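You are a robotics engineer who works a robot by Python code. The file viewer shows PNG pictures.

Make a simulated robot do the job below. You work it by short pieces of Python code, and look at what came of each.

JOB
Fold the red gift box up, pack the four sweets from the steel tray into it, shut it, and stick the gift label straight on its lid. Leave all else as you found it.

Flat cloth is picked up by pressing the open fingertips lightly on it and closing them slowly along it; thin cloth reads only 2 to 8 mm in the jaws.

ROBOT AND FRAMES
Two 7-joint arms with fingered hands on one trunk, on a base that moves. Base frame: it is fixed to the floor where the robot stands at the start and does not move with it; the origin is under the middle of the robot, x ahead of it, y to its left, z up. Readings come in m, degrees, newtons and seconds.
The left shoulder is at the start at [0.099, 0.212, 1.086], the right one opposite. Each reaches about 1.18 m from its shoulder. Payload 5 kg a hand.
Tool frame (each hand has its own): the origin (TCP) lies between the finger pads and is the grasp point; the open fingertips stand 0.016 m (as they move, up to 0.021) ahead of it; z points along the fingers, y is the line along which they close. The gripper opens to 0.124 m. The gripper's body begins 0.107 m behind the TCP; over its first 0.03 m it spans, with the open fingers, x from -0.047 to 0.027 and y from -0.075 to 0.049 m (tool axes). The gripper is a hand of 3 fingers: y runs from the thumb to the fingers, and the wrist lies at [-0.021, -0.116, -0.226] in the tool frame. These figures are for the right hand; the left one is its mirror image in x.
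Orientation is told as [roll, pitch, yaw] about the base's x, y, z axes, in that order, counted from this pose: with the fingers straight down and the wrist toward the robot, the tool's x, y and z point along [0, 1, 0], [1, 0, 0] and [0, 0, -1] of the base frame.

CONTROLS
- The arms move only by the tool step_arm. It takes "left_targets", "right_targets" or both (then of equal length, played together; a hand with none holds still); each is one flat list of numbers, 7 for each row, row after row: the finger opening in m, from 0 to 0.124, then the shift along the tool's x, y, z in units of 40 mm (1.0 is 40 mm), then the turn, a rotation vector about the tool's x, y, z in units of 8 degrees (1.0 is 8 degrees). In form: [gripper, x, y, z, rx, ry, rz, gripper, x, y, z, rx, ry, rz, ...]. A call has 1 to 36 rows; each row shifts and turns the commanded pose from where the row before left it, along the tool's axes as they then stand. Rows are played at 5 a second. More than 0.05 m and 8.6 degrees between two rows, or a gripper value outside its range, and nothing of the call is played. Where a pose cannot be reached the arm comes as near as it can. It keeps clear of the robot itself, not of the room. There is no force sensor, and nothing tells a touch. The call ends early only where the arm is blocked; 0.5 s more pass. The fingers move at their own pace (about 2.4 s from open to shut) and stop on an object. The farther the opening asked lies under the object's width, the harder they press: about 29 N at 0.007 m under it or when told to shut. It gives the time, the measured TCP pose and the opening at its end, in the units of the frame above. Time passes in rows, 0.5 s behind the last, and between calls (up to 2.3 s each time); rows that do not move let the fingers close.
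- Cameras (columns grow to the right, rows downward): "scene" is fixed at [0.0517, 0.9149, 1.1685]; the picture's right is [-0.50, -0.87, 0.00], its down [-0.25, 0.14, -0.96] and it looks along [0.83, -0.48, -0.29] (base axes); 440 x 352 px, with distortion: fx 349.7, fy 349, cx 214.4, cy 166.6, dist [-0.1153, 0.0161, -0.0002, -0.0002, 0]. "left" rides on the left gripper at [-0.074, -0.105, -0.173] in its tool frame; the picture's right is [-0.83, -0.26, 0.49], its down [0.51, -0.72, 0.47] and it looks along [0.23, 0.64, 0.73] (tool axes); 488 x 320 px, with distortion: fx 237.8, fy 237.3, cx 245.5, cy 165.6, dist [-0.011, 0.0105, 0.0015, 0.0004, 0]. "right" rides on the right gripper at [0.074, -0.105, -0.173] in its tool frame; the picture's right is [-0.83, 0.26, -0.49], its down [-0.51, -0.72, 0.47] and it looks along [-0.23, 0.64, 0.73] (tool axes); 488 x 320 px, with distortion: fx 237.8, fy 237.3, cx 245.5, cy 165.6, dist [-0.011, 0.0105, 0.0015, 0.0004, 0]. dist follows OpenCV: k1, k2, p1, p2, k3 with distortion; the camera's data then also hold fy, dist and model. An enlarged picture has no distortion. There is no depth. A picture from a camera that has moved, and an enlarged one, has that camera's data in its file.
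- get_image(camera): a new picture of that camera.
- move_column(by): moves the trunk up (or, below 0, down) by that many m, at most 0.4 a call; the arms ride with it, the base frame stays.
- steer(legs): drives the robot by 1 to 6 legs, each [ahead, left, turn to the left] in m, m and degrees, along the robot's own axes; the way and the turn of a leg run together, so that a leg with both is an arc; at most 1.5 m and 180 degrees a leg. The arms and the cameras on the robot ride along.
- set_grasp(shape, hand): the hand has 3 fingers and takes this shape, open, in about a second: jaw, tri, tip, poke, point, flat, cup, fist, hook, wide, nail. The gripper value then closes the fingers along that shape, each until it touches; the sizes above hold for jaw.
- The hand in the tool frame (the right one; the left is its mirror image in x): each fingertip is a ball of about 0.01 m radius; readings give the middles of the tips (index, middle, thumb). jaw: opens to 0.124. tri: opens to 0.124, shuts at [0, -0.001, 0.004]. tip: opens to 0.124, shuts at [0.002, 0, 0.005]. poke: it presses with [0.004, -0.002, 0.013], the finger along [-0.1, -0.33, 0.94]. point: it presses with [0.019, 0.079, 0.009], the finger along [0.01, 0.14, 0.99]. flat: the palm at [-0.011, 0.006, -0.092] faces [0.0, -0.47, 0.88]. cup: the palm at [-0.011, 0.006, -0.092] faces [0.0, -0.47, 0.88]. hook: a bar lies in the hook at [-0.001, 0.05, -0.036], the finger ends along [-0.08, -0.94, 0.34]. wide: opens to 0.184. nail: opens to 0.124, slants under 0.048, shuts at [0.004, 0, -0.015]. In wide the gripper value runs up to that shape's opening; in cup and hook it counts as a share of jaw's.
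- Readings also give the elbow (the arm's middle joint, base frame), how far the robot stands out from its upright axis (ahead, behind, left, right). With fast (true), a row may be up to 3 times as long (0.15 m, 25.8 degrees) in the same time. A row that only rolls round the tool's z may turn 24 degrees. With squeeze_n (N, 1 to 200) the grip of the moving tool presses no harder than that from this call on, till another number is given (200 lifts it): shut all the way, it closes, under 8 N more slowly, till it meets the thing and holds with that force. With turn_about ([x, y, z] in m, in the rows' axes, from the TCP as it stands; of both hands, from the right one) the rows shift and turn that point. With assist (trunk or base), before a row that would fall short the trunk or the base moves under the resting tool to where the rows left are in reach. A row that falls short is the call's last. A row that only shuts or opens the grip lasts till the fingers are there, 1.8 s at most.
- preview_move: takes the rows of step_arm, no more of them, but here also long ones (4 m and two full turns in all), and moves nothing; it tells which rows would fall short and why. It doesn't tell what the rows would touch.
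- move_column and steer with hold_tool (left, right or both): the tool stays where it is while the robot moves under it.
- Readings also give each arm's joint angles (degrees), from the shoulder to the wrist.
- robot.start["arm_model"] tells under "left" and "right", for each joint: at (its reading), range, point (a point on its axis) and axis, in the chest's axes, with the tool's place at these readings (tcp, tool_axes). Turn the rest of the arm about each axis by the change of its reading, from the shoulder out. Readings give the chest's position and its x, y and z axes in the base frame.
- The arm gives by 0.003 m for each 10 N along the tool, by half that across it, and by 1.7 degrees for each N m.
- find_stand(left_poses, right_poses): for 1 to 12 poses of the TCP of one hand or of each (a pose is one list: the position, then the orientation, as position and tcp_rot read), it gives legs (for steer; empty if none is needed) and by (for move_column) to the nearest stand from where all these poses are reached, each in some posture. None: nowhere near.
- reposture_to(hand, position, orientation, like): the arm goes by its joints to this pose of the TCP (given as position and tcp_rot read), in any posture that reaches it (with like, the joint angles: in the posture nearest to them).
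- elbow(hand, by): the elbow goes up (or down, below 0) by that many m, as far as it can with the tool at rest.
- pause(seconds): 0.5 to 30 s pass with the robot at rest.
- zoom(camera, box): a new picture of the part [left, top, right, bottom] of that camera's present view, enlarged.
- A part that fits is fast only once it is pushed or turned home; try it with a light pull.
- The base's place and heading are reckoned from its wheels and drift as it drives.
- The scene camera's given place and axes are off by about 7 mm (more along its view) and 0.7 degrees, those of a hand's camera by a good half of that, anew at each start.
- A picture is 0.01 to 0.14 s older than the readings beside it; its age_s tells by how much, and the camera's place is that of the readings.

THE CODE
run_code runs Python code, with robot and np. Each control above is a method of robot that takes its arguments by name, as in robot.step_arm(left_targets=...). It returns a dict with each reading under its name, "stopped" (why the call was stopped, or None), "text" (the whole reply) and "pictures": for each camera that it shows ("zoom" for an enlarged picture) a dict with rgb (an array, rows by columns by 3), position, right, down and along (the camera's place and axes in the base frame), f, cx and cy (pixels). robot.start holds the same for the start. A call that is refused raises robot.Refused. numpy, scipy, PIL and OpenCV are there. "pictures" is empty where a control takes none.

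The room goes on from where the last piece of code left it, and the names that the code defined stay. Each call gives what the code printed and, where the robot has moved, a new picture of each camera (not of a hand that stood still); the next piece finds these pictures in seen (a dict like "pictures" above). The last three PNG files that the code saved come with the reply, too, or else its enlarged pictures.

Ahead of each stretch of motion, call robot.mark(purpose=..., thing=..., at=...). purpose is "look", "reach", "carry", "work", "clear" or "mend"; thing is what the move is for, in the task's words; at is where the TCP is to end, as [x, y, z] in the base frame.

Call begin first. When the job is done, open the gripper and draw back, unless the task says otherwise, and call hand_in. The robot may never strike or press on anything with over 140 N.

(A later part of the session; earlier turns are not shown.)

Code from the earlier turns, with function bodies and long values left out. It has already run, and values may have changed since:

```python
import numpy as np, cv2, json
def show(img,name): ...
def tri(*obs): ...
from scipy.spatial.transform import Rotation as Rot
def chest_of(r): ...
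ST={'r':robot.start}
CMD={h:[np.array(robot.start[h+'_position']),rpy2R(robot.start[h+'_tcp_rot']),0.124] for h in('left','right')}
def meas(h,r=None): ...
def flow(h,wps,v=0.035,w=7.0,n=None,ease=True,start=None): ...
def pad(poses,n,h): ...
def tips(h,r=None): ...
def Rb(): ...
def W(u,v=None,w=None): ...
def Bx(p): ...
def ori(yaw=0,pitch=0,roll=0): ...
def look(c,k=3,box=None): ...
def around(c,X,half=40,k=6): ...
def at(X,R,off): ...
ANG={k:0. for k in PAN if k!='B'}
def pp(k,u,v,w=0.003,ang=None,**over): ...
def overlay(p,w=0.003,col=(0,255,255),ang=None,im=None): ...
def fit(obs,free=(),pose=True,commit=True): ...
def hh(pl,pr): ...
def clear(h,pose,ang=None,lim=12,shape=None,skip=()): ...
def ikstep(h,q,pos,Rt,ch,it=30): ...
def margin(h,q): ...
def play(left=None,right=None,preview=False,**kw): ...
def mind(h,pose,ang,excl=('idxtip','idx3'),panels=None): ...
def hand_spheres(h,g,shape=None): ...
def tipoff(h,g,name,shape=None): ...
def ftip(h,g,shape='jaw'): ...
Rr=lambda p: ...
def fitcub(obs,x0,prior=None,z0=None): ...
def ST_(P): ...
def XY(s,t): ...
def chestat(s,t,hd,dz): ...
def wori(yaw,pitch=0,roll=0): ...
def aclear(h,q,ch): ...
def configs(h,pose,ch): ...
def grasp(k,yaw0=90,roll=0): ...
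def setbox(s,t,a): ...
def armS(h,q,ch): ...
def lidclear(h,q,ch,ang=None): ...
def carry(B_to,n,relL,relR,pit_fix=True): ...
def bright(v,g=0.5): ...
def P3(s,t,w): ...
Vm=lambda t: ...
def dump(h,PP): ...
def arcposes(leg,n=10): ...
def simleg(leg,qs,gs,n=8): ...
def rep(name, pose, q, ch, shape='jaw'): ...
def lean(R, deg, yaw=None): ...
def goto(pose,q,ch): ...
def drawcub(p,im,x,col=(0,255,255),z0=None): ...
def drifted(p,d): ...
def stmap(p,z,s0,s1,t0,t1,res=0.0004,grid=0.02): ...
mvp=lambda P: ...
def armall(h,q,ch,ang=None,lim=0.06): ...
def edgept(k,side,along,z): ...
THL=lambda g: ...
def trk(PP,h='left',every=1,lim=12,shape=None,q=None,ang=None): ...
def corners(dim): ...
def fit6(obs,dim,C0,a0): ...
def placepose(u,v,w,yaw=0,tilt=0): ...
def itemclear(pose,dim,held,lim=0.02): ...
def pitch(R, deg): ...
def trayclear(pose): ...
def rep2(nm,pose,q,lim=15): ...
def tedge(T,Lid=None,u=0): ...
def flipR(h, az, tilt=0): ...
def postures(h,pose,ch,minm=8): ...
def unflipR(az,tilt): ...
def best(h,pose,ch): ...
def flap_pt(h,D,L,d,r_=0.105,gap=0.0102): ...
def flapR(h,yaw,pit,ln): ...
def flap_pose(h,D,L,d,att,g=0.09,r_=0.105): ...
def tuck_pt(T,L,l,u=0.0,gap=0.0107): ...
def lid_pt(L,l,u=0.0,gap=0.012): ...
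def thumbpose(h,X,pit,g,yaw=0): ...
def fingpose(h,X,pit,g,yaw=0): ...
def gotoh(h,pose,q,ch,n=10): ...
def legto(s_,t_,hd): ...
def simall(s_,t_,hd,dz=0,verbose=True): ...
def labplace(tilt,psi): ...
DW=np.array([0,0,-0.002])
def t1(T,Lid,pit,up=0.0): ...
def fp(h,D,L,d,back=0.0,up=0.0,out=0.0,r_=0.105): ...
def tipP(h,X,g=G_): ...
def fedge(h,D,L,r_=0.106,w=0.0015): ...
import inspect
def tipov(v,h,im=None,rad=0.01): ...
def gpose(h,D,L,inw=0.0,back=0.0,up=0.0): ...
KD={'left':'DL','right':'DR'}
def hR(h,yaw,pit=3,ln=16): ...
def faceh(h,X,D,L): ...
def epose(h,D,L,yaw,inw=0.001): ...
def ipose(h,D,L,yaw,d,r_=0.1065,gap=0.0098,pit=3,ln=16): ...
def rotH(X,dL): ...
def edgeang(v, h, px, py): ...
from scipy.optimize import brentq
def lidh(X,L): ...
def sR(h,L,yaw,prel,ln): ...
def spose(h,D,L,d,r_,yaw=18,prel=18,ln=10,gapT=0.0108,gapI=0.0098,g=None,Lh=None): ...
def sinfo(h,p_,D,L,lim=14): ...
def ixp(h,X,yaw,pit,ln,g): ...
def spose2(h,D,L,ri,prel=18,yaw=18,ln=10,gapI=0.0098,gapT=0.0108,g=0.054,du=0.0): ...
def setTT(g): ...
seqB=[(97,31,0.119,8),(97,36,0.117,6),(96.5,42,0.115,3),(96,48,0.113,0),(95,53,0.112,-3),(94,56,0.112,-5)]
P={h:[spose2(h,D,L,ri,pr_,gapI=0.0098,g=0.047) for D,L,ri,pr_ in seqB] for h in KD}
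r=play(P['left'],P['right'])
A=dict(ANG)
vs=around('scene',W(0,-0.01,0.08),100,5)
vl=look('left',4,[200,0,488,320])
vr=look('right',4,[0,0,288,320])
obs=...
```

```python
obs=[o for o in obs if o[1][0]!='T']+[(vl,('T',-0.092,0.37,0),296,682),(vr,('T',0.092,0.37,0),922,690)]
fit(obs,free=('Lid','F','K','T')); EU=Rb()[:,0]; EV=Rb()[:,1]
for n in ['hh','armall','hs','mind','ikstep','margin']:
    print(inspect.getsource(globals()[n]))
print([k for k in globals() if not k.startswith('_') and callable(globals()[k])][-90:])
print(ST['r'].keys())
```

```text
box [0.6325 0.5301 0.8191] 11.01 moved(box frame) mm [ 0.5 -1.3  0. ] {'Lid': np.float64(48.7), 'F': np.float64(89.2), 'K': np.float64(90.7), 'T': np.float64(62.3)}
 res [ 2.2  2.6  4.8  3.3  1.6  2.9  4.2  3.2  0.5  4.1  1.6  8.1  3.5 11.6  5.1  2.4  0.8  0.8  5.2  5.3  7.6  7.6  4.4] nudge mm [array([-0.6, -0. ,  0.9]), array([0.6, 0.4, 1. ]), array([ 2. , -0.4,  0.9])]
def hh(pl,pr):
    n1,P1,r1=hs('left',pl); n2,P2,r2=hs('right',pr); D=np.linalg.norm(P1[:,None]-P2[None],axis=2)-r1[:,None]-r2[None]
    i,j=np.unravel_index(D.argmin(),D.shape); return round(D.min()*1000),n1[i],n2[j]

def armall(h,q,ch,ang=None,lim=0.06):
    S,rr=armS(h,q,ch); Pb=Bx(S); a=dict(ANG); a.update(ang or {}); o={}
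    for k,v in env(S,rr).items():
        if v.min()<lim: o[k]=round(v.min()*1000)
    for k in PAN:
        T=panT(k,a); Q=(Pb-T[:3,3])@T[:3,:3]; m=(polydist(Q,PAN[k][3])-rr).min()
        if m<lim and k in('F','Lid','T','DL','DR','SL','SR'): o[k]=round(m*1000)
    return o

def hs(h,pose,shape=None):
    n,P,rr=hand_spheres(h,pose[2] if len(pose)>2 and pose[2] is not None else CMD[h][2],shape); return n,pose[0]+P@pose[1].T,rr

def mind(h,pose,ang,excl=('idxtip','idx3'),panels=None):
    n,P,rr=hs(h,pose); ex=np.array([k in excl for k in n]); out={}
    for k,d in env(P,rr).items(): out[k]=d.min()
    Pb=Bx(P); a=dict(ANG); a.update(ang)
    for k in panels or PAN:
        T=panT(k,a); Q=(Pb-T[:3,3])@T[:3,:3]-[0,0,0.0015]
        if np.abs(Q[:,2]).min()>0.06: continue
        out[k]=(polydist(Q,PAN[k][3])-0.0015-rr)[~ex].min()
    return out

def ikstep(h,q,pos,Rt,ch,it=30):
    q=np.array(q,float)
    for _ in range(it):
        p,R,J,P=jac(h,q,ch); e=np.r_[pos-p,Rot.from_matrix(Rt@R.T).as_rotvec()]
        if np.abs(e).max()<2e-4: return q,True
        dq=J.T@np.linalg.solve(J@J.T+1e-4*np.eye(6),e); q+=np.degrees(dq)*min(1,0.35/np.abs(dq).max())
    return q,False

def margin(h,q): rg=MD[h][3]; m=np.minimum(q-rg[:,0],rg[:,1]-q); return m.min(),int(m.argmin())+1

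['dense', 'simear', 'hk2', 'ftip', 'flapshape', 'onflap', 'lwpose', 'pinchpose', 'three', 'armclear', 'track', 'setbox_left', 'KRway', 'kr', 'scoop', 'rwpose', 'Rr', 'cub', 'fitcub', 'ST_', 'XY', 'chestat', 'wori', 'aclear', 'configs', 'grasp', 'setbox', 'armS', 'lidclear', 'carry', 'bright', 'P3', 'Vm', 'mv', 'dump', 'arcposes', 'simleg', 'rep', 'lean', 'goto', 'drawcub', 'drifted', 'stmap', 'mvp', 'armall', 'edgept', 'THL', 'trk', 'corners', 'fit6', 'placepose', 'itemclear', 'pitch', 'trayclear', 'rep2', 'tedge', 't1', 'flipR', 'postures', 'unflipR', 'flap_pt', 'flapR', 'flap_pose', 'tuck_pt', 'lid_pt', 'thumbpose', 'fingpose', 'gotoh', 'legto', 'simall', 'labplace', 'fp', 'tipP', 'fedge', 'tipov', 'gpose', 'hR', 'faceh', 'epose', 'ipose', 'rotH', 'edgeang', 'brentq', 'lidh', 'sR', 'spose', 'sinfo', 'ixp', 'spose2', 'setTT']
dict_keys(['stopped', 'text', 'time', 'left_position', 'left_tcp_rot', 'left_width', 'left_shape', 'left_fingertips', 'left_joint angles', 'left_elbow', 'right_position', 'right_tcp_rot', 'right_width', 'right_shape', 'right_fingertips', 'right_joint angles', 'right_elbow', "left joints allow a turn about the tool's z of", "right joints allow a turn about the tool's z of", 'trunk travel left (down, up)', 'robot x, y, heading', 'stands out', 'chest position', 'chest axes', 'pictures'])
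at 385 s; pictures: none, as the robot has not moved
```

```python
wt=pp('F',0.03,-0.1514,0.003); print('front wall top inner',wt)
for T in (96,100,104,108,112):
    L=brentq(lambda L:(pp('T',0,0.37,0.0,T=T,Lid=L)+DW)[2]-wt[2],40,80); print(T,round(L,1),np.round(pp('T',0,0.37,0.0,T=T,Lid=L)[1]-wt[1],4))
def rpose(T,L,l,pit,g,u=0.012): return thumbpose('right',tuck_pt(T,L,l,u)+DW,pit,g)
def gfor(T,L,l,pit,gap=0.0098):
    return brentq(lambda g: lidh(Bx((lambda p_:p_[0]+p_[1]@ftip('right',g))(rpose(T,L,l,pit,g))),L)[0]-gap,0.0,0.124)
RQ=[]
for T,L,l,pit in [(62,52,0.05,10),(75,54,0.05,16),(90,56,0.048,24),(104,58,0.046,32),(104,64,0.045,36),(100,68,0.043,38)]:
    g=gfor(T,L,l,pit); p_=rpose(T,L,l,pit,g); RQ.append((p_,dict(T=T,Lid=L)))
    print(T,L,pit,round(g,4),np.round(Bx(p_[0]),4),'th',np.round(tuck_pt(T,L,l)+DW,4),'r_i',round(lidh(Bx(p_[0]+p_[1]@ftip('right',g)),L)[2],3),clear('right',p_,dict(T=T,Lid=L),lim=10))
ch=chest_of(ST['r']); q0=np.array(ST['r']['left_joint angles'])
res=[]
for yaw in (-90,-70,-50,-30,0):
  for pit in (-25,-10,5,20):
    for ln in (-20,0,20):
      for g in (0.0,0.02,0.04):
        R=Rb()@Rot.from_euler('x',-ln,degrees=True).as_matrix()@Rb().T@ori(yaw,pit)
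        n,Pp,rr=hand_spheres('left',g,'jaw'); Q=Pp@R.T@Rb(); tipi=[i for i,k in enumerate(n) if k in('idxtip','thtip','midtip')]
        i0=tipi[int(np.argmin(Q[tipi,1]-rr[tipi]))]
        X=np.array([-0.005,0.0775+rr[i0],0.06]); p_=(W(X-Q[i0]),R,g)
        m=min(min(mind('left',p_,dict(Lid=L),excl=('idxtip','idx3','thtip','th3','midtip','mid3'),panels=('K','Lid')).values()) for L in (48,70))
        m2=min(mind('left',p_,dict(Lid=48),excl=(),panels=('Lid',)).values())
        if m<0.003: continue
        q,ok=ikstep('left',q0,*at(W(-0.15,0.02,0.16),ori(yaw/2,20),np.zeros(3)),ch,80); q,ok=ikstep('left',q,p_[0],R,ch,80)
        if not ok: continue
        res.append((yaw,pit,ln,g,n[i0],round(m*1000),round(m2*1000),min(hh(p_,r_[0])[0] for r_ in RQ),int(margin('left',q)[0]),np.round(q).astype(int).tolist()))
for x in res:
    if x[7]>15 and x[8]>8: print(x)
```

```text
front wall top inner [ 0.03   -0.0775  0.0779]
96 63.4 -0.0072
100 62.7 -0.0027
104 62.2 0.0019
108 61.8 0.0066
112 61.4 0.0113
62 52 10 0.0506 [ 0.012  -0.0598  0.1675] th [ 0.     -0.0941  0.1584] r_i 0.136 {'Lid': (-2, 'idxtip'), 'T': (-2, 'thtip')}
75 54 16 0.0554 [ 0.012  -0.0578  0.1545] th [ 0.     -0.0932  0.1412] r_i 0.127 {'Lid': (-2, 'idxtip'), 'T': (-1, 'thtip')}
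90 56 24 0.0537 [ 0.012  -0.0543  0.1435] th [ 0.     -0.0867  0.1257] r_i 0.122 {'Lid': (-2, 'idxtip'), 'T': (-1, 'thtip')}
104 58 32 0.0492 [ 0.012  -0.0507  0.135 ] th [ 0.     -0.0785  0.1141] r_i 0.119 {'Lid': (-2, 'idxtip'), 'T': (0, 'thtip')}
104 64 36 0.0495 [ 0.012  -0.055   0.1216] th [ 0.     -0.0814  0.0988] r_i 0.117 {'F': (9, 'thtip'), 'Lid': (-2, 'idxtip'), 'T': (0, 'thtip')}
100 68 38 0.0483 [ 0.012  -0.06    0.1146] th [ 0.     -0.0851  0.0912] r_i 0.119 {'F': (3, 'thtip'), 'Lid': (-2, 'idxtip'), 'T': (0, 'thtip')}
(-70, 5, 20, 0.04, 'thtip', 4, 3, 64, 14, [103, 7, -63, 16, 102, -85, -63])
(-50, -10, 20, 0.0, 'thtip', 3, 2, 53, 22, [103, 8, -63, 24, 82, -86, -38])
(-50, -10, 20, 0.02, 'thtip', 5, 3, 55, 15, [104, 4, -62, 18, 82, -85, -41])
(-30, -10, 20, 0.02, 'thtip', 4, 2, 59, 29, [98, 9, -52, 33, 63, -86, -15])
(-30, -10, 20, 0.04, 'thtip', 5, 3, 63, 25, [100, 6, -52, 28, 63, -84, -17])
(0, -10, 20, 0.02, 'thtip', 3, 1, 83, 21, [92, 6, -34, 42, 32, -93, 13])
(0, -10, 20, 0.04, 'thtip', 5, 2, 88, 23, [93, 5, -34, 38, 32, -91, 12])
at 385 s; pictures: none, as the robot has not moved
```

```python
def pinch2(T,L,l=0.046,ri=0.12,u=0.0,gapT=0.0107,gapI=0.0098,sq=0.0):
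    Xt=tuck_pt(T,L,l,u,gapT)+DW; Xi=pp('Lid',u,0.152+ri,-gapI,Lid=L)+DW; dv=(Xi-Xt)[1:]
    f=lambda g: np.linalg.norm((ftip('right',g)-tipoff('right',g,'thtip'))[1:])-np.linalg.norm(dv)
    g=brentq(f,0,0.124); o=(ftip('right',g)-tipoff('right',g,'thtip'))
    pit=np.degrees(np.arctan2(dv[1],dv[0])+np.arctan2(o[2],o[1]))
    p,R,_=thumbpose('right',Xt,pit,g); return (p,R,g-sq),pit
for T,L in [(62,49),(75,51),(90,54),(100,56),(108,58),(108,63),(104,68)]:
    p_,pit=pinch2(T,L); print(T,L,round(pit,1),round(p_[2],4),np.round(Bx(p_[0]),4),np.round(lidh(Bx(p_[0]+p_[1]@ftip('right',p_[2])),L),4),clear('right',p_,dict(T=T,Lid=L),lim=10))
land,pit0=pinch2(62,49,gapT=0.015,gapI=0.0115)
def ixq(h,X,R,g): return (W(X)-R@tipoff(h,g,'idxtip','jaw'),R,g)
wp=[ixq('right',(0.113,0.013,0.168),sR('right',48,18,-5,10),0.052),ixp('right',(0.113,0.012,0.194),13,16,6,0.062),ixp('right',(0.06,0.002,0.194),3,2,0,0.064),(land[0]+[0,0,0.012],land[1],0.062),land]
PR=flow('right',wp,v=0.025,w=7)
# left: swing the thumb 5 mm off the flap about the index tip
pl,Rl=CMD['left'][0],CMD['left'][1]; Ti=np.array(ST['r']['left_fingertips'])[0]; nl=Rb()@np.array([0,np.cos(np.radians(49)),np.sin(np.radians(49))])
R2=Rot.from_rotvec(Rb()@np.array([0,-np.sin(np.radians(49)),np.cos(np.radians(49))])*np.radians(-6)).as_matrix()@Rl
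p2=pl+Rl@Ti-R2@Ti; print('left thumb',np.round(Bx(p2+R2@np.array(ST['r']['left_fingertips'])[2]),4),np.round(Bx(tips('left')[2]),4))
PL=flow('left',[(p2,R2,CMD['left'][2])],n=2,ease=False)
trk(PR,'right',1,lim=12); print(min(hh(PL[-1],p_) for p_ in PR))
play(PL,PR,preview=True)
```

```text
62 49 -2.4 0.0588 [-0.     -0.0463  0.17  ] [0.0098 0.0038 0.12  ] {'Lid': (-2, 'idxtip'), 'T': (-2, 'thtip')}
75 51 7.6 0.0567 [-0.     -0.0488  0.1604] [0.0098 0.0037 0.12  ] {'Lid': (-2, 'idxtip'), 'T': (-1, 'thtip')}
90 54 19.9 0.0532 [ 0.     -0.0504  0.1483] [0.0098 0.0038 0.12  ] {'Lid': (-2, 'idxtip'), 'T': (-1, 'thtip')}
100 56 28.2 0.0501 [-0.     -0.0502  0.1407] [0.0098 0.0038 0.12  ] {'Lid': (-2, 'idxtip'), 'T': (-1, 'thtip')}
108 58 35.4 0.0473 [-0.     -0.0499  0.1343] [0.0098 0.0037 0.12  ] {'Lid': (-2, 'idxtip'), 'T': (0, 'thtip')}
108 63 40.4 0.0473 [-0.     -0.0545  0.1231] [0.0098 0.0037 0.12  ] {'Lid': (-2, 'idxtip'), 'T': (0, 'thtip')}
104 68 42.8 0.0488 [ 0.     -0.0595  0.1123] [0.0098 0.0038 0.12  ] {'F': (3, 'thtip'), 'Lid': (-2, 'midtip'), 'T': (0, 'thtip')}
left thumb [-0.1359 -0.0214  0.1126] [-0.13   -0.0238  0.112 ]
0 [0.291 0.354 0.141] 0.049  [ 73  38 -66 115 -21 -56  68] 29 arm {} {'Lid': (6, 'idxtip'), 'DR': (8, 'thtip')}
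1 [0.297 0.355 0.151] 0.053  [ 76  39 -66 116  -9 -57  65] 28 arm {} {}
2 [0.296 0.354 0.16 ] 0.055  [ 79  39 -65 116   1 -62  63] 28 arm {} {}
3 [0.295 0.351 0.17 ] 0.057  [ 82  38 -64 116  10 -66  62] 28 arm {} {'DR': (12, 'thtip')}
4 [0.294 0.347 0.178] 0.059  [ 84  37 -63 115  18 -70  62] 29 arm {} {}
5 [0.293 0.342 0.185] 0.062  [ 86  36 -62 114  26 -74  62] 30 arm {} {}
6 [0.283 0.337 0.19 ] 0.063  [ 89  33 -62 112  30 -82  62] 32 arm {} {'T': (7, 'thtip')}
7 [0.258 0.334 0.195] 0.063  [ 92  28 -63 108  33 -90  63] 25 arm {} {'T': (11, 'thtip')}
8 [0.232 0.331 0.197] 0.064  [ 94  22 -64 103  35 -97  65] 18 arm {} {}
9 [0.204 0.33  0.196] 0.063  [ 95  19 -64 100  36 -98  66] 16 arm {} {}
10 [0.175 0.329 0.192] 0.063  [  95   15  -64   97   36 -100   67] 15 arm {} {}
11 [0.162 0.329 0.185] 0.062  [  95   13  -64   94   37 -100   68] 14 arm {} {'Lid': (9, 'idxtip')}
12 [0.162 0.329 0.173] 0.062  [  95   13  -65   94   37 -100   68] 15 arm {} {'Lid': (-1, 'idxtip'), 'T': (2, 'thtip')}
(65, 'idx1', 'idx1')
13 rows; every row is in reach
left fingertips at the last pose, as now bent (base frame): [[0.532, 0.516, 0.971], [0.508, 0.52, 0.976], [0.504, 0.483, 0.933]]
right fingertips at the last pose, as now bent (base frame): [[0.626, 0.514, 0.984], [0.651, 0.519, 0.985], [0.648, 0.448, 0.99]]
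at 385 s; pictures: scene
```

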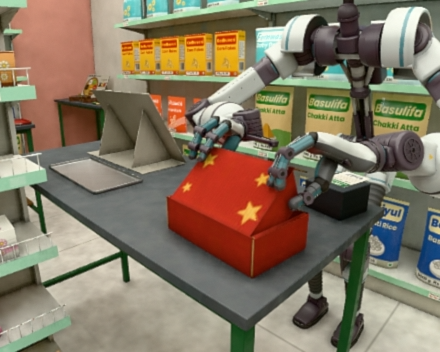

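```python
wp=[ixq('right',(0.115,0.013,0.170),sR('right',48,18,-5,10),0.052),ixp('right',(0.116,0.012,0.202),13,14,6,0.062),ixp('right',(0.06,0.002,0.202),3,2,0,0.064),(land[0]+[0,0,0.016],land[1],0.062),land]
PR=flow('right',wp,v=0.025,w=7)
robot.mark(purpose='reach',thing='tuck flap of the gift box lid',at=[float(x) for x in PR[-1][0]])
r=play(PL,PR,squeeze_n=30)
for h in ['left','right']:
    print(h,np.round(Bx(meas(h)[0]),4),np.round(Bx(tips(h)),4),r[h+'_fingertips'])
vl=look('left',3); vr=look('right',3)
show(overlay(vl),'l.png'); show(overlay(vr),'r.png')
vs=around('scene',W(0,-0.01,0.1),100,5); show(overlay(vs),'s.png')
```

```text
t=387.7 stopped: None
  left [0.5141 0.4982 0.9562] rot [20.2, -47.6, 61.8] w 0.047 err mm [0.4 0.7 0.4] deg 0.2 elbow [0.3536, -0.1692, 0.9571] q [48.5, 49.2, -28.1, 107.8, 34.4, -15.0, 5.9]
  right [0.6403 0.4833 0.9926] rot [0.0, 4.1, 101.3] w 0.0619 err mm [-1.1 -1.2  0.8] deg 0.3 elbow [1.0972, 0.3405, 1.0838] q [94.7, 13.5, -64.9, 94.4, 36.8, -99.6, 67.9]
left [-0.1224 -0.0087  0.1371] [[-0.1015  0.0076  0.1537]
 [-0.1224  0.0187  0.1616]
 [-0.1361 -0.0237  0.1097]] [[-0.0082, 0.0297, 0.0054], [0.0166, 0.0324, 0.0052], [-0.0001, -0.0339, 0.0037]]
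right [-0.0013 -0.0474  0.1735] [[-0.0101 -0.0076  0.1653]
 [ 0.0142 -0.0066  0.1663]
 [-0.0017 -0.0896  0.1742]] [[0.0086, 0.0404, 0.0053], [-0.0157, 0.0412, 0.0042], [0.0006, -0.0421, 0.0023]]
at 388 s; pictures: scene, right, left, l.png, r.png, s.png
```

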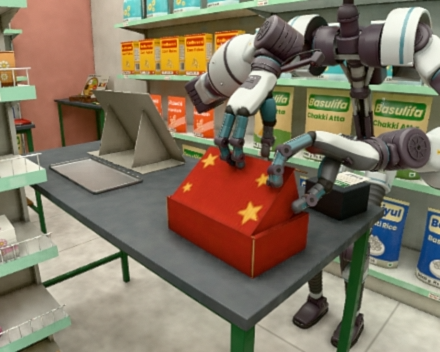

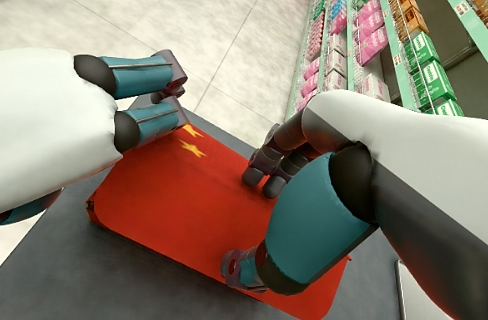

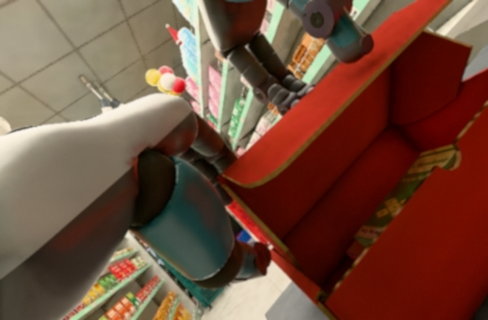

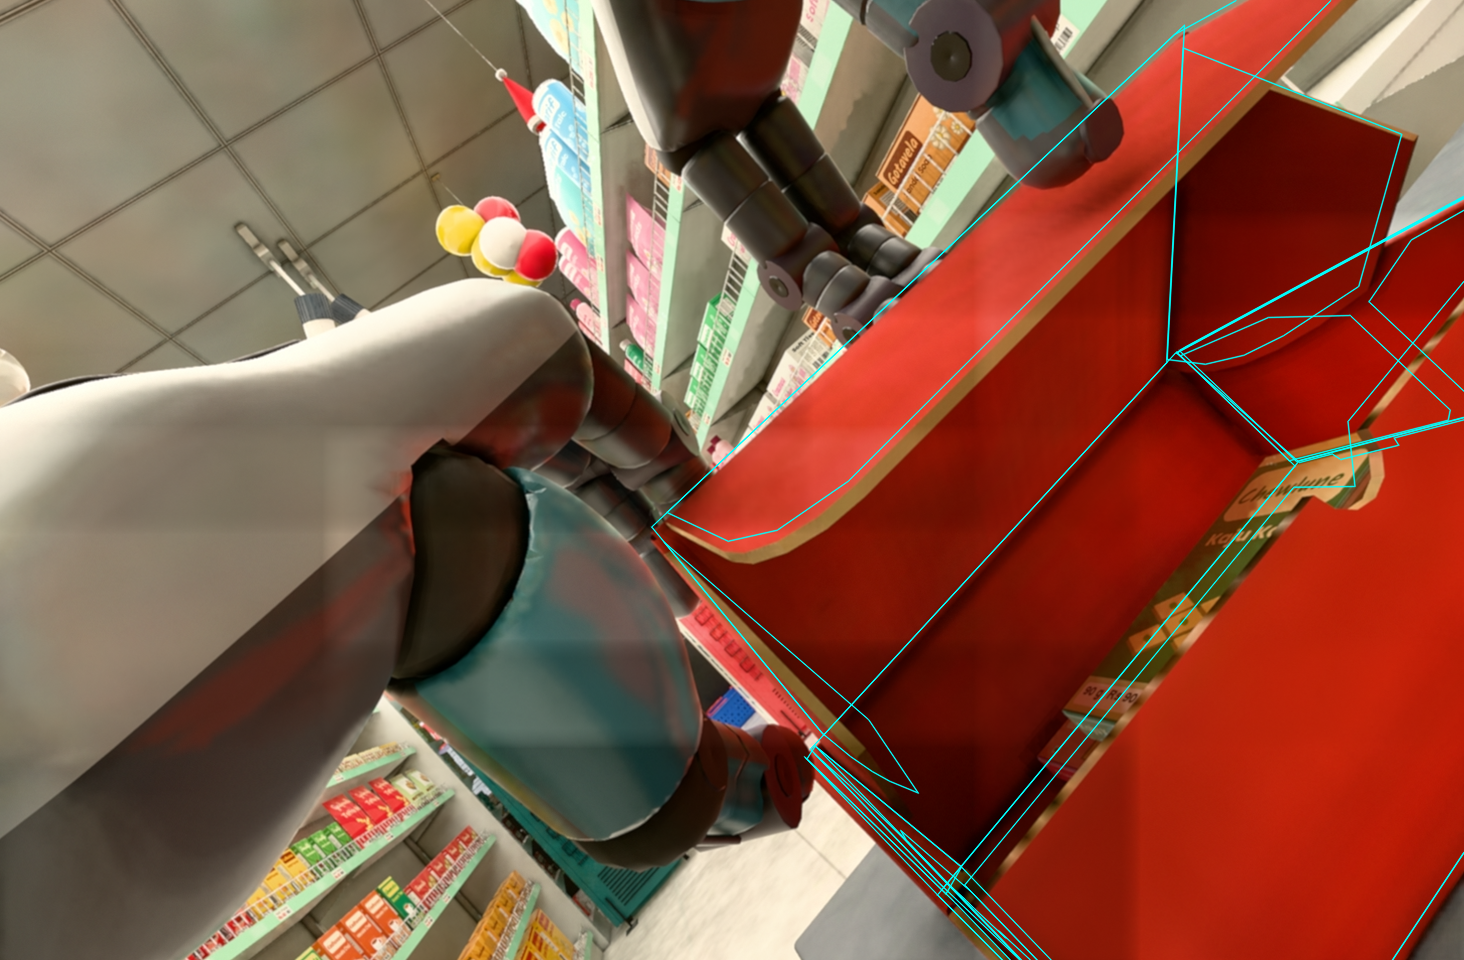

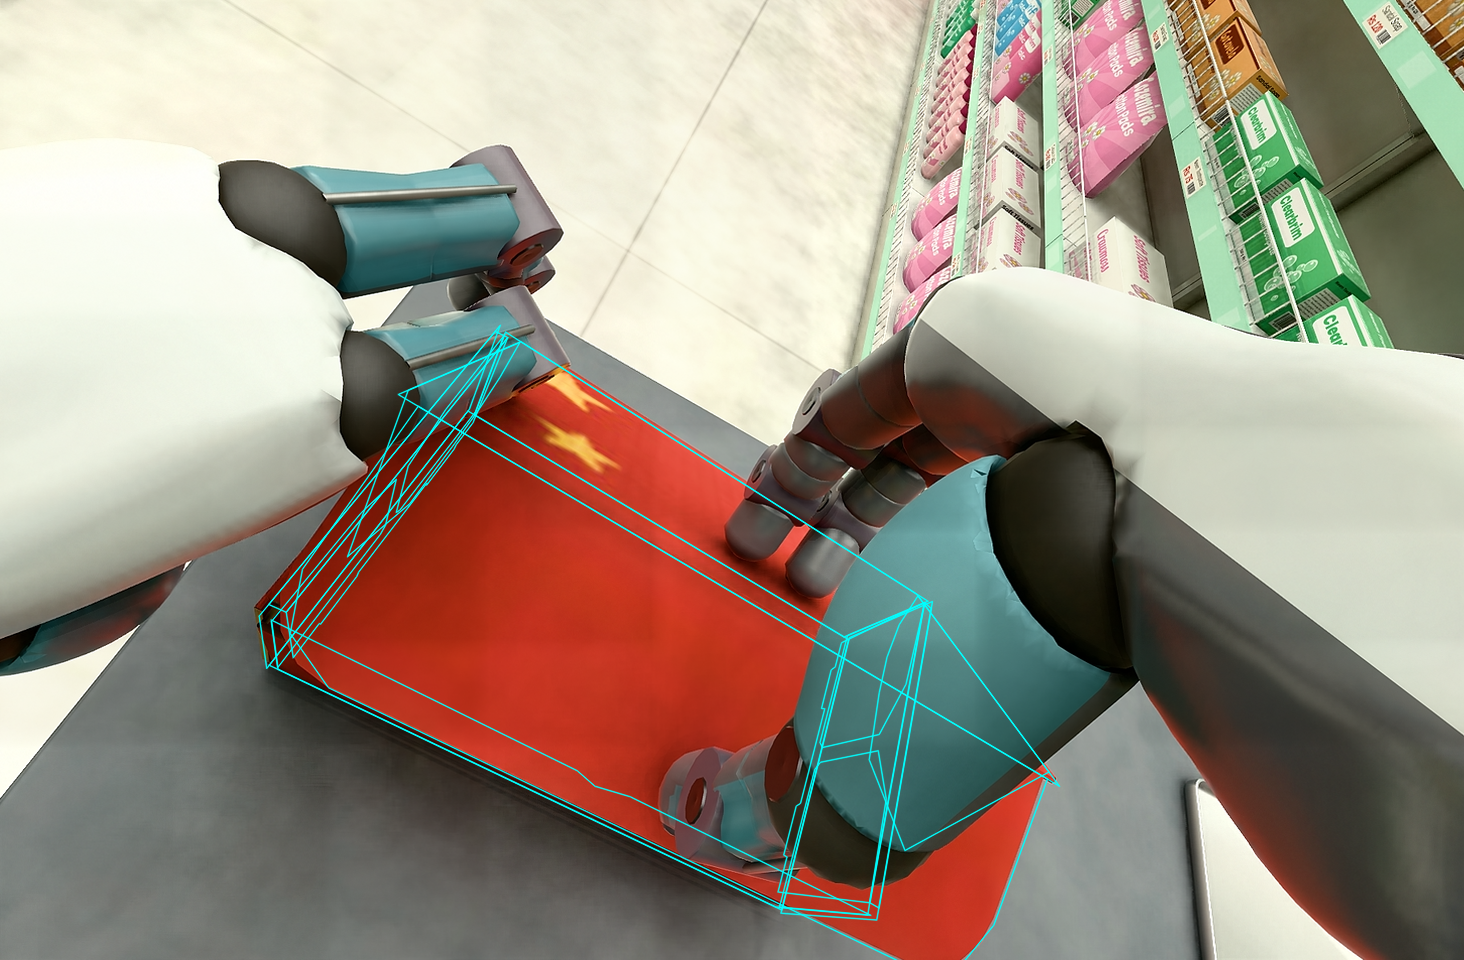

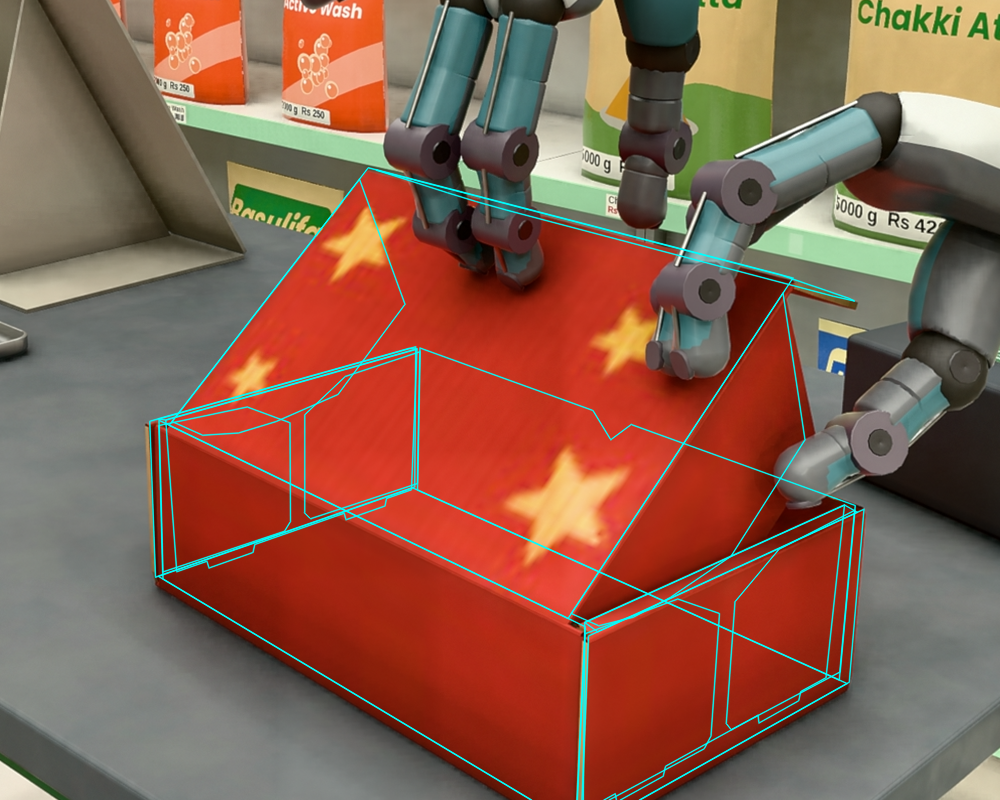

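```python
Rl=CMD['left'][1]; pl=Bx(CMD['left'][0])
PL=flow('left',[(W(pl+[-0.016,0.008,0.016]),Rl,0.047),(W(-0.185,-0.03,0.165),ori(-25,48),0.047),(W(-0.21,-0.09,0.17),ori(-28,48),0.047)],v=0.025,n=7)
seqT=[(62,49.5,0),(66,50,0),(72,51,0),(79,52,0.0005),(86,53,0.001),(93,54.5,0.0015),(99,55.5,0.002),(104,56.5,0.002),(107,57,0.002),(108,57.3,0.002)]
PR=[pinch2(T,L,sq=sq)[0] for T,L,sq in seqT]
trk(PL,'left',1,lim=12,shape='jaw'); trk(PR,'right',3,lim=-99)
print([hh(a,b)[0] for a,b in zip(pad(PL,10,'left'),PR)],[round(p[2],4) for p in PR])
play(PL,PR,preview=True)
```

```text
0 [0.034 0.38  0.146] 0.047  [ 50  50 -29 107  36 -15   6] 36 arm {} {}
1 [0.016 0.383 0.157] 0.047  [ 52  54 -31 106  41 -13   7] 37 arm {} {}
2 [-0.007  0.371  0.162] 0.047  [ 54  59 -34 106  48  -9  10] 38 arm {} {}
3 [-0.024  0.355  0.166] 0.047  [ 54  64 -37 107  55  -6  12] 37 arm {} {}
4 [-0.036  0.336  0.168] 0.047  [ 56  69 -41 108  57  -2  12] 36 arm {} {}
5 [-0.047  0.313  0.17 ] 0.047  [ 56  73 -44 110  59   2  13] 34 arm {} {}
6 [-0.051  0.3    0.17 ] 0.047  [ 56  76 -45 111  59   4  13] 33 arm {} {}
0 [0.162 0.328 0.169] 0.059  [ 94  14 -66  96  35 -99  69] 16 arm {} {}
3 [0.162 0.326 0.157] 0.055  [ 93  16 -71 102  22 -96  74] 19 arm {} {}
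6 [0.162 0.325 0.142] 0.048  [ 91  18 -79 107   3 -93  81] 21 arm {} {}
9 [0.162 0.326 0.136] 0.045  [ 90  19 -83 108  -6 -92  85] 22 arm {} {}
[69, 88, 116, 130, 130, 130, 131, 132, 129, 128] [0.0588, 0.0583, 0.0573, 0.0554, 0.0532, 0.0508, 0.0484, 0.0468, 0.0457, 0.0453]
10 rows; every row is in reach
left fingertips at the last pose, as now bent (base frame): [[0.459, 0.422, 1.009], [0.436, 0.431, 1.011], [0.438, 0.382, 0.963]]
right fingertips at the last pose, as now bent (base frame): [[0.626, 0.515, 0.974], [0.651, 0.519, 0.975], [0.648, 0.449, 0.929]]
at 388 s; pictures: scene
```

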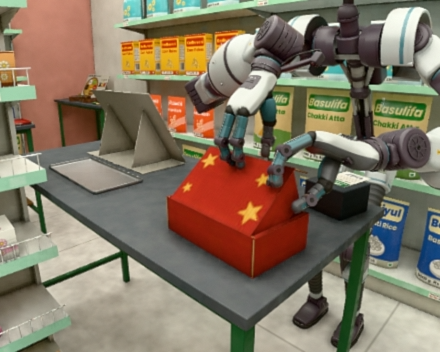

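```python
gq=[0.058,0.058,0.058,0.054,0.054,0.050,0.050,0.045,0.045,0.045]
PR=[(p_[0],p_[1],g) for p_,g in zip(PR,gq)]
robot.mark(purpose='work',thing='fold in the tuck flap of the gift box lid',at=[float(x) for x in PR[-1][0]])
r=play(PL,PR)
A=dict(ANG); A.update(DL=89,DR=89,Lid=57.3,T=108)
for h in ['left','right']:
    print(h,np.round(Bx(meas(h)[0]),4),np.round(Bx(tips(h)),4),r[h+'_fingertips'])
print(np.round(tuck_pt(108,57.3,0.046)+DW,4))
vl=look('left',4,[244,0,488,260]); vr=look('right',3)
show(overlay(vl,ang=A),'l.png'); show(overlay(vr,ang=A),'r.png')
vs=around('scene',W(0,-0.01,0.1),100,5); show(overlay(vs,ang=A),'s.png')
```

```text
t=390.3 stopped: None
  left [0.4439 0.4013 0.9899] rot [0.2, -48.0, 73.0] w 0.0481 err mm [ 0.3 -0.4  0.8] deg 0.2 elbow [0.2675, -0.2529, 1.129] q [53.6, 75.1, -42.6, 111.2, 58.4, 3.5, 13.6]
  right [0.6414 0.4787 0.9569] rot [0.1, -34.6, 100.7] w 0.0453 err mm [-0.5 -3.1  2. ] deg 0.3 elbow [1.143, 0.3245, 1.0444] q [90.2, 18.6, -82.9, 108.1, -5.8, -92.8, 84.9]
left [-0.2098 -0.0904  0.1708] [[-0.1907 -0.0722  0.1927]
 [-0.2125 -0.0601  0.1914]
 [-0.2191 -0.1081  0.1431]] [[-0.0083, 0.0331, 0.0039], [0.0166, 0.0324, 0.0052], [-0.0001, -0.0339, 0.0037]]
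right [-0.0011 -0.0522  0.1378] [[-0.0089 -0.0225  0.1521]
 [ 0.0152 -0.0225  0.1536]
 [-0.0019 -0.0761  0.1177]] [[0.0079, 0.0325, 0.005], [-0.0162, 0.0335, 0.0038], [0.0006, -0.0311, 0.0029]]
[ 0.     -0.0752  0.1142]
at 390 s; pictures: scene, right, left, l.png, r.png, s.png
```

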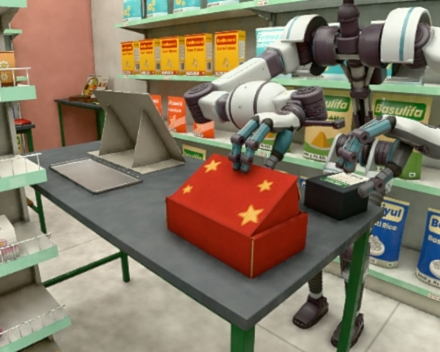

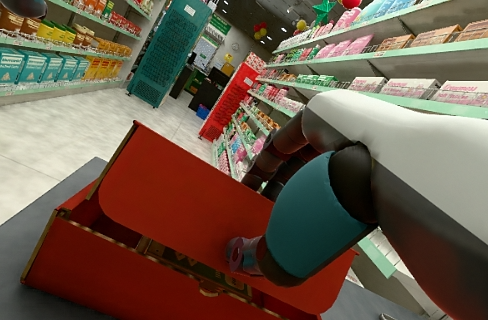

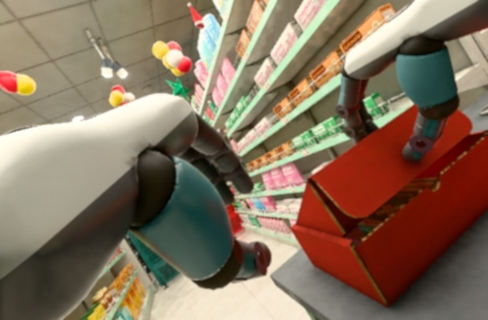

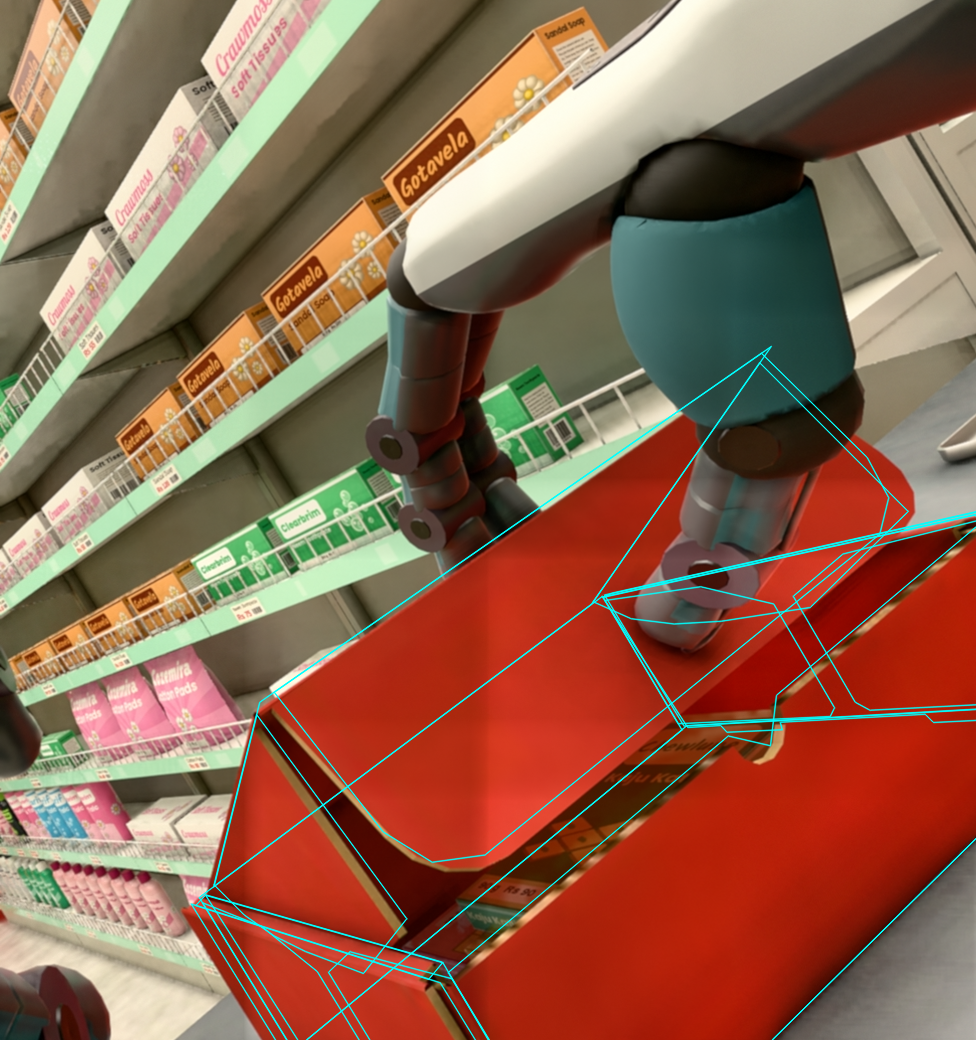

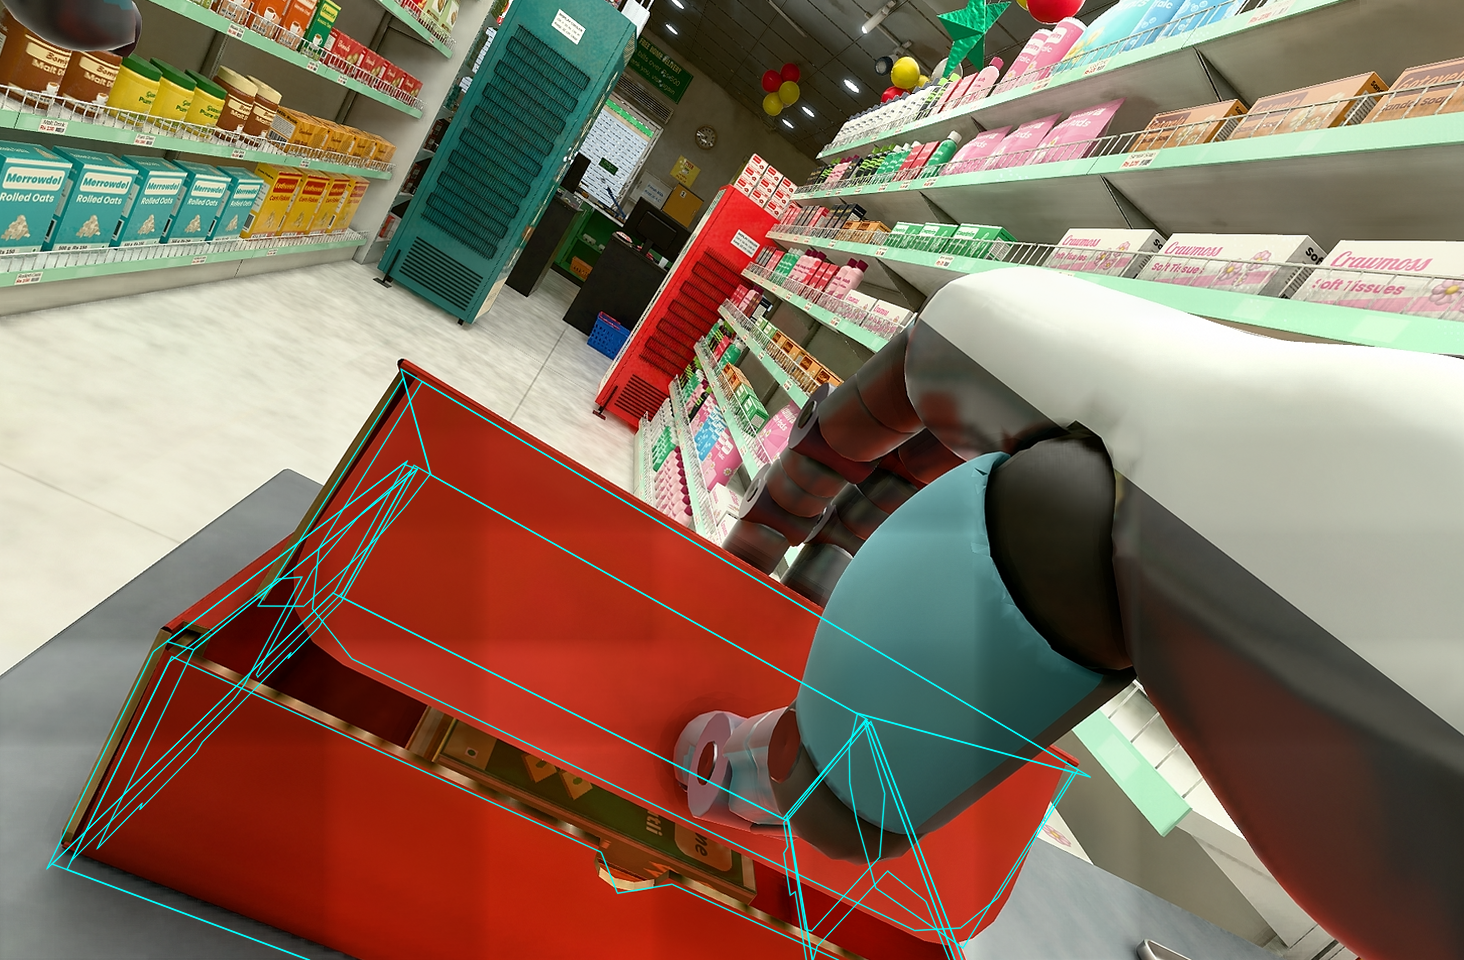

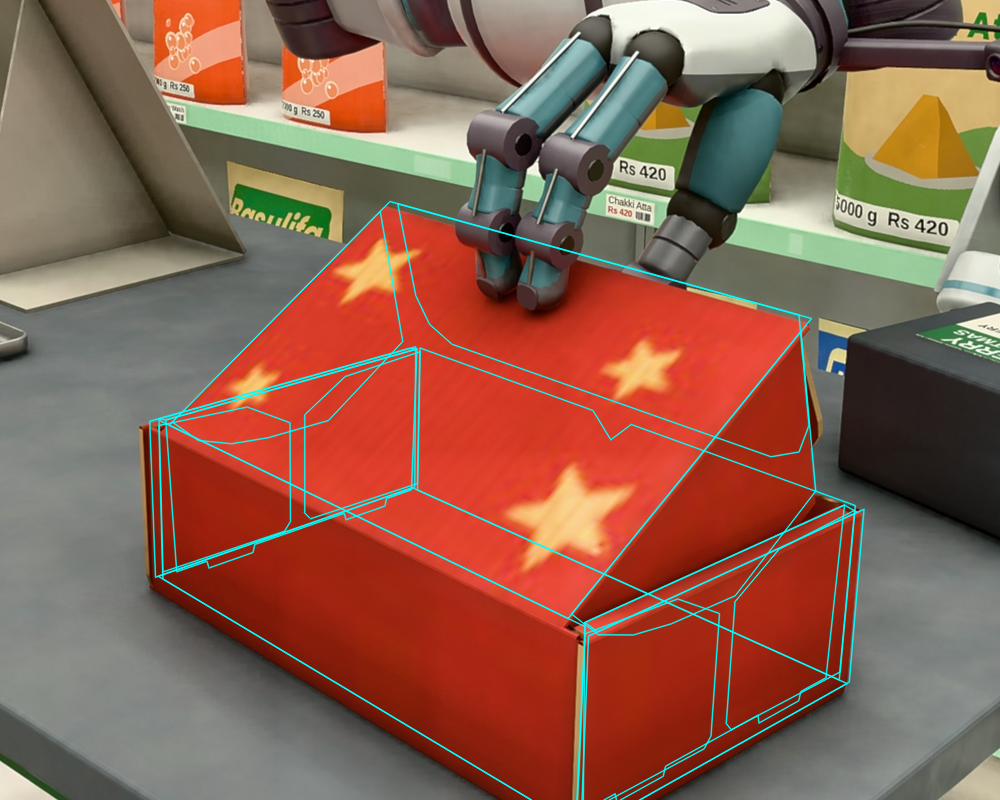

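```python
vl=look('left',6,[280,150,420,280]); vr=look('right',6,[20,105,200,300]); vs=around('scene',W(-0.03,-0.01,0.08),85,6)
show(vl['rgb'],'l.png'); show(vr['rgb'],'r.png'); show(vs['rgb'],'s.png')
```

```text
at 390 s; pictures: l.png, r.png, s.png
```

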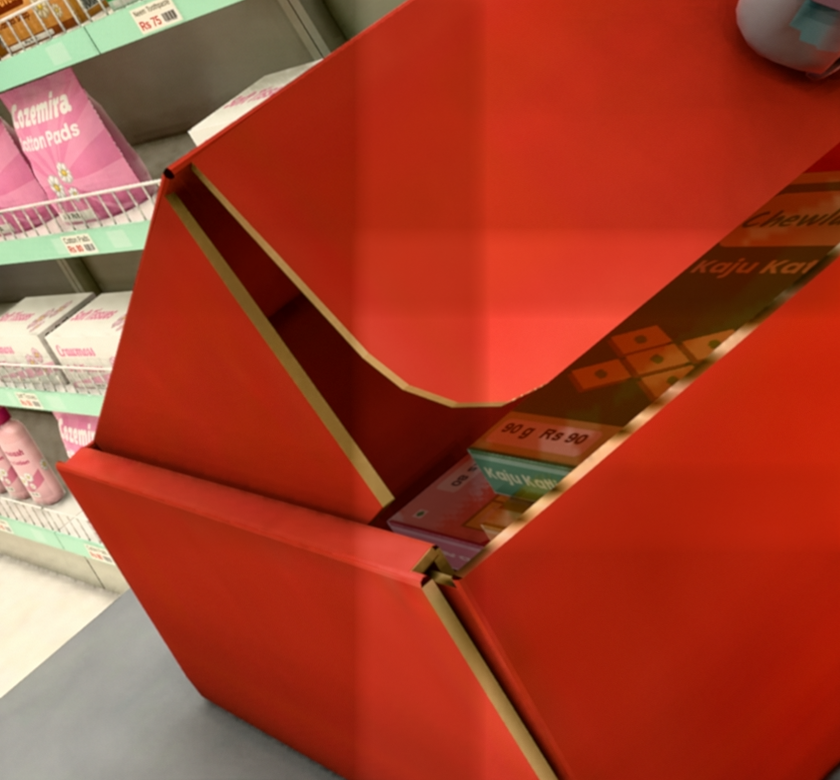

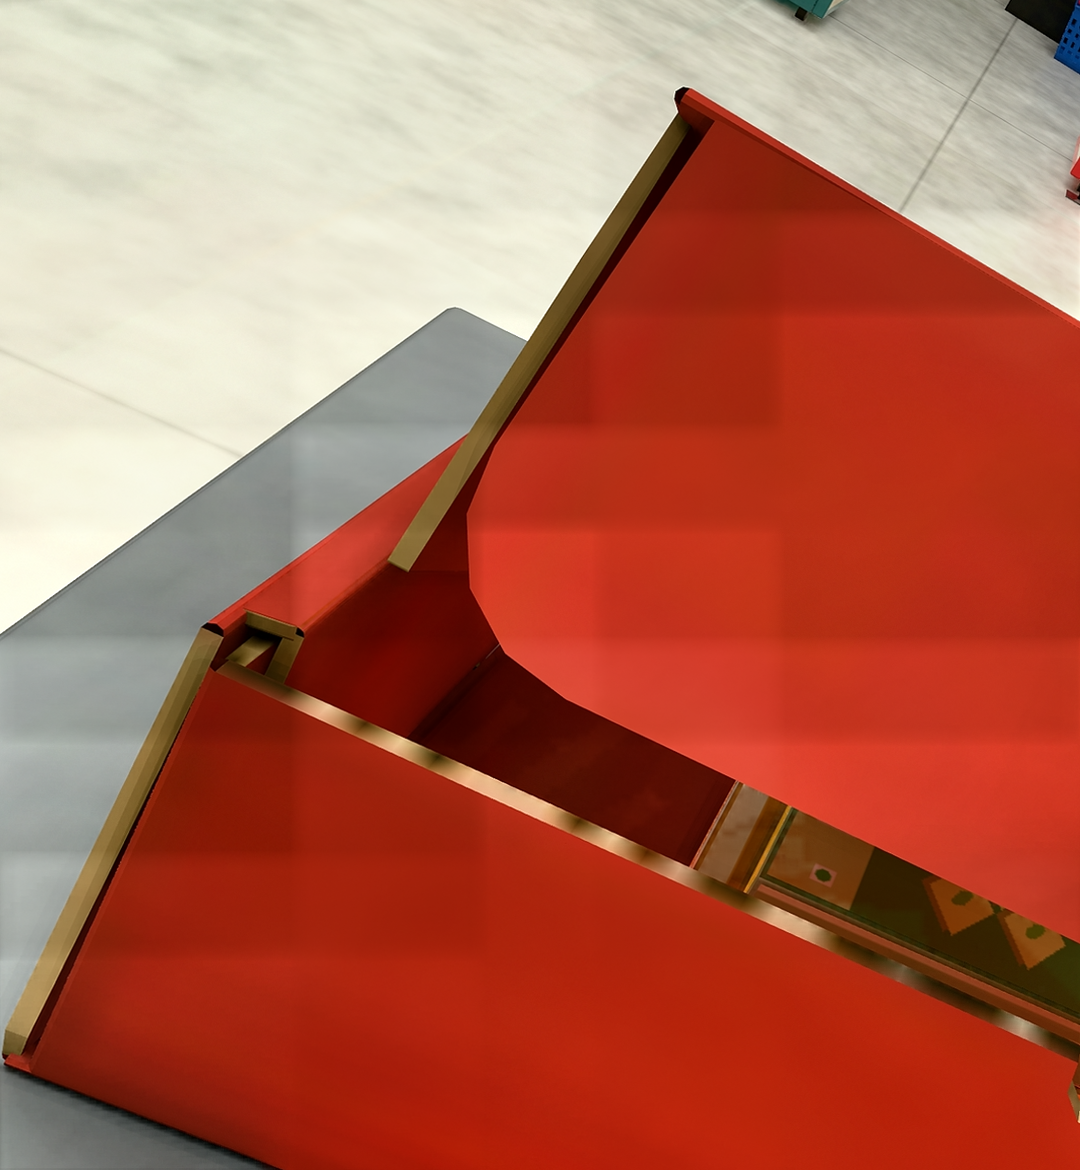

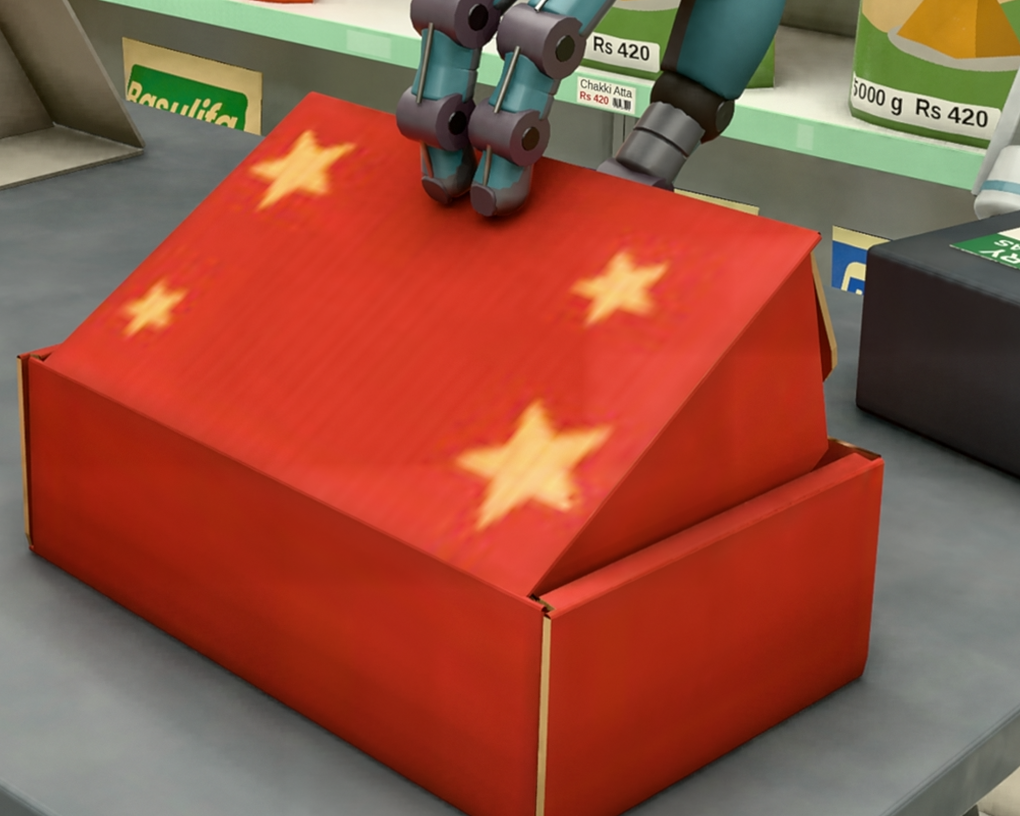

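```python
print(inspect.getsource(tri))
pts={'v1':((495,446),(368,351)),'v2':((467,516),(408,384)),'v3':((470,588),(456,402)),'v4':((503,653),(505,403)),'v5':((566,698),(545,386)),'Fout':((217,668),(459,579)),'hinge':((681,95),(168,175)),'Dc':((388,561),(383,507)),'Stop':((211,629),(424,580))}
TRI={}
for k,(a,b) in pts.items():
    x=tri([(vr,*a),(vl,*b)]); TRI[k]=Bx(x[0] if isinstance(x,tuple) else x); print(k,np.round(TRI[k],4),x[1] if isinstance(x,tuple) else '')
```

```text
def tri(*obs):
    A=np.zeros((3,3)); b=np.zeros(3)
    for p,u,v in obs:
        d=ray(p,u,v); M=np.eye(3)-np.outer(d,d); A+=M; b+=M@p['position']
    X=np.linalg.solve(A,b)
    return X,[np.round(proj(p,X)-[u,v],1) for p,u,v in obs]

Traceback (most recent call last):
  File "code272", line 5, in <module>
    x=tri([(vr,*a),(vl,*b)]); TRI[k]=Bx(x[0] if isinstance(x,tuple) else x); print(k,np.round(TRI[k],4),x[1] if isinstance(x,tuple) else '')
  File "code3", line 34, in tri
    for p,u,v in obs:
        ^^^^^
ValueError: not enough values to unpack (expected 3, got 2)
at 390 s; pictures: none, as the robot has not moved
```

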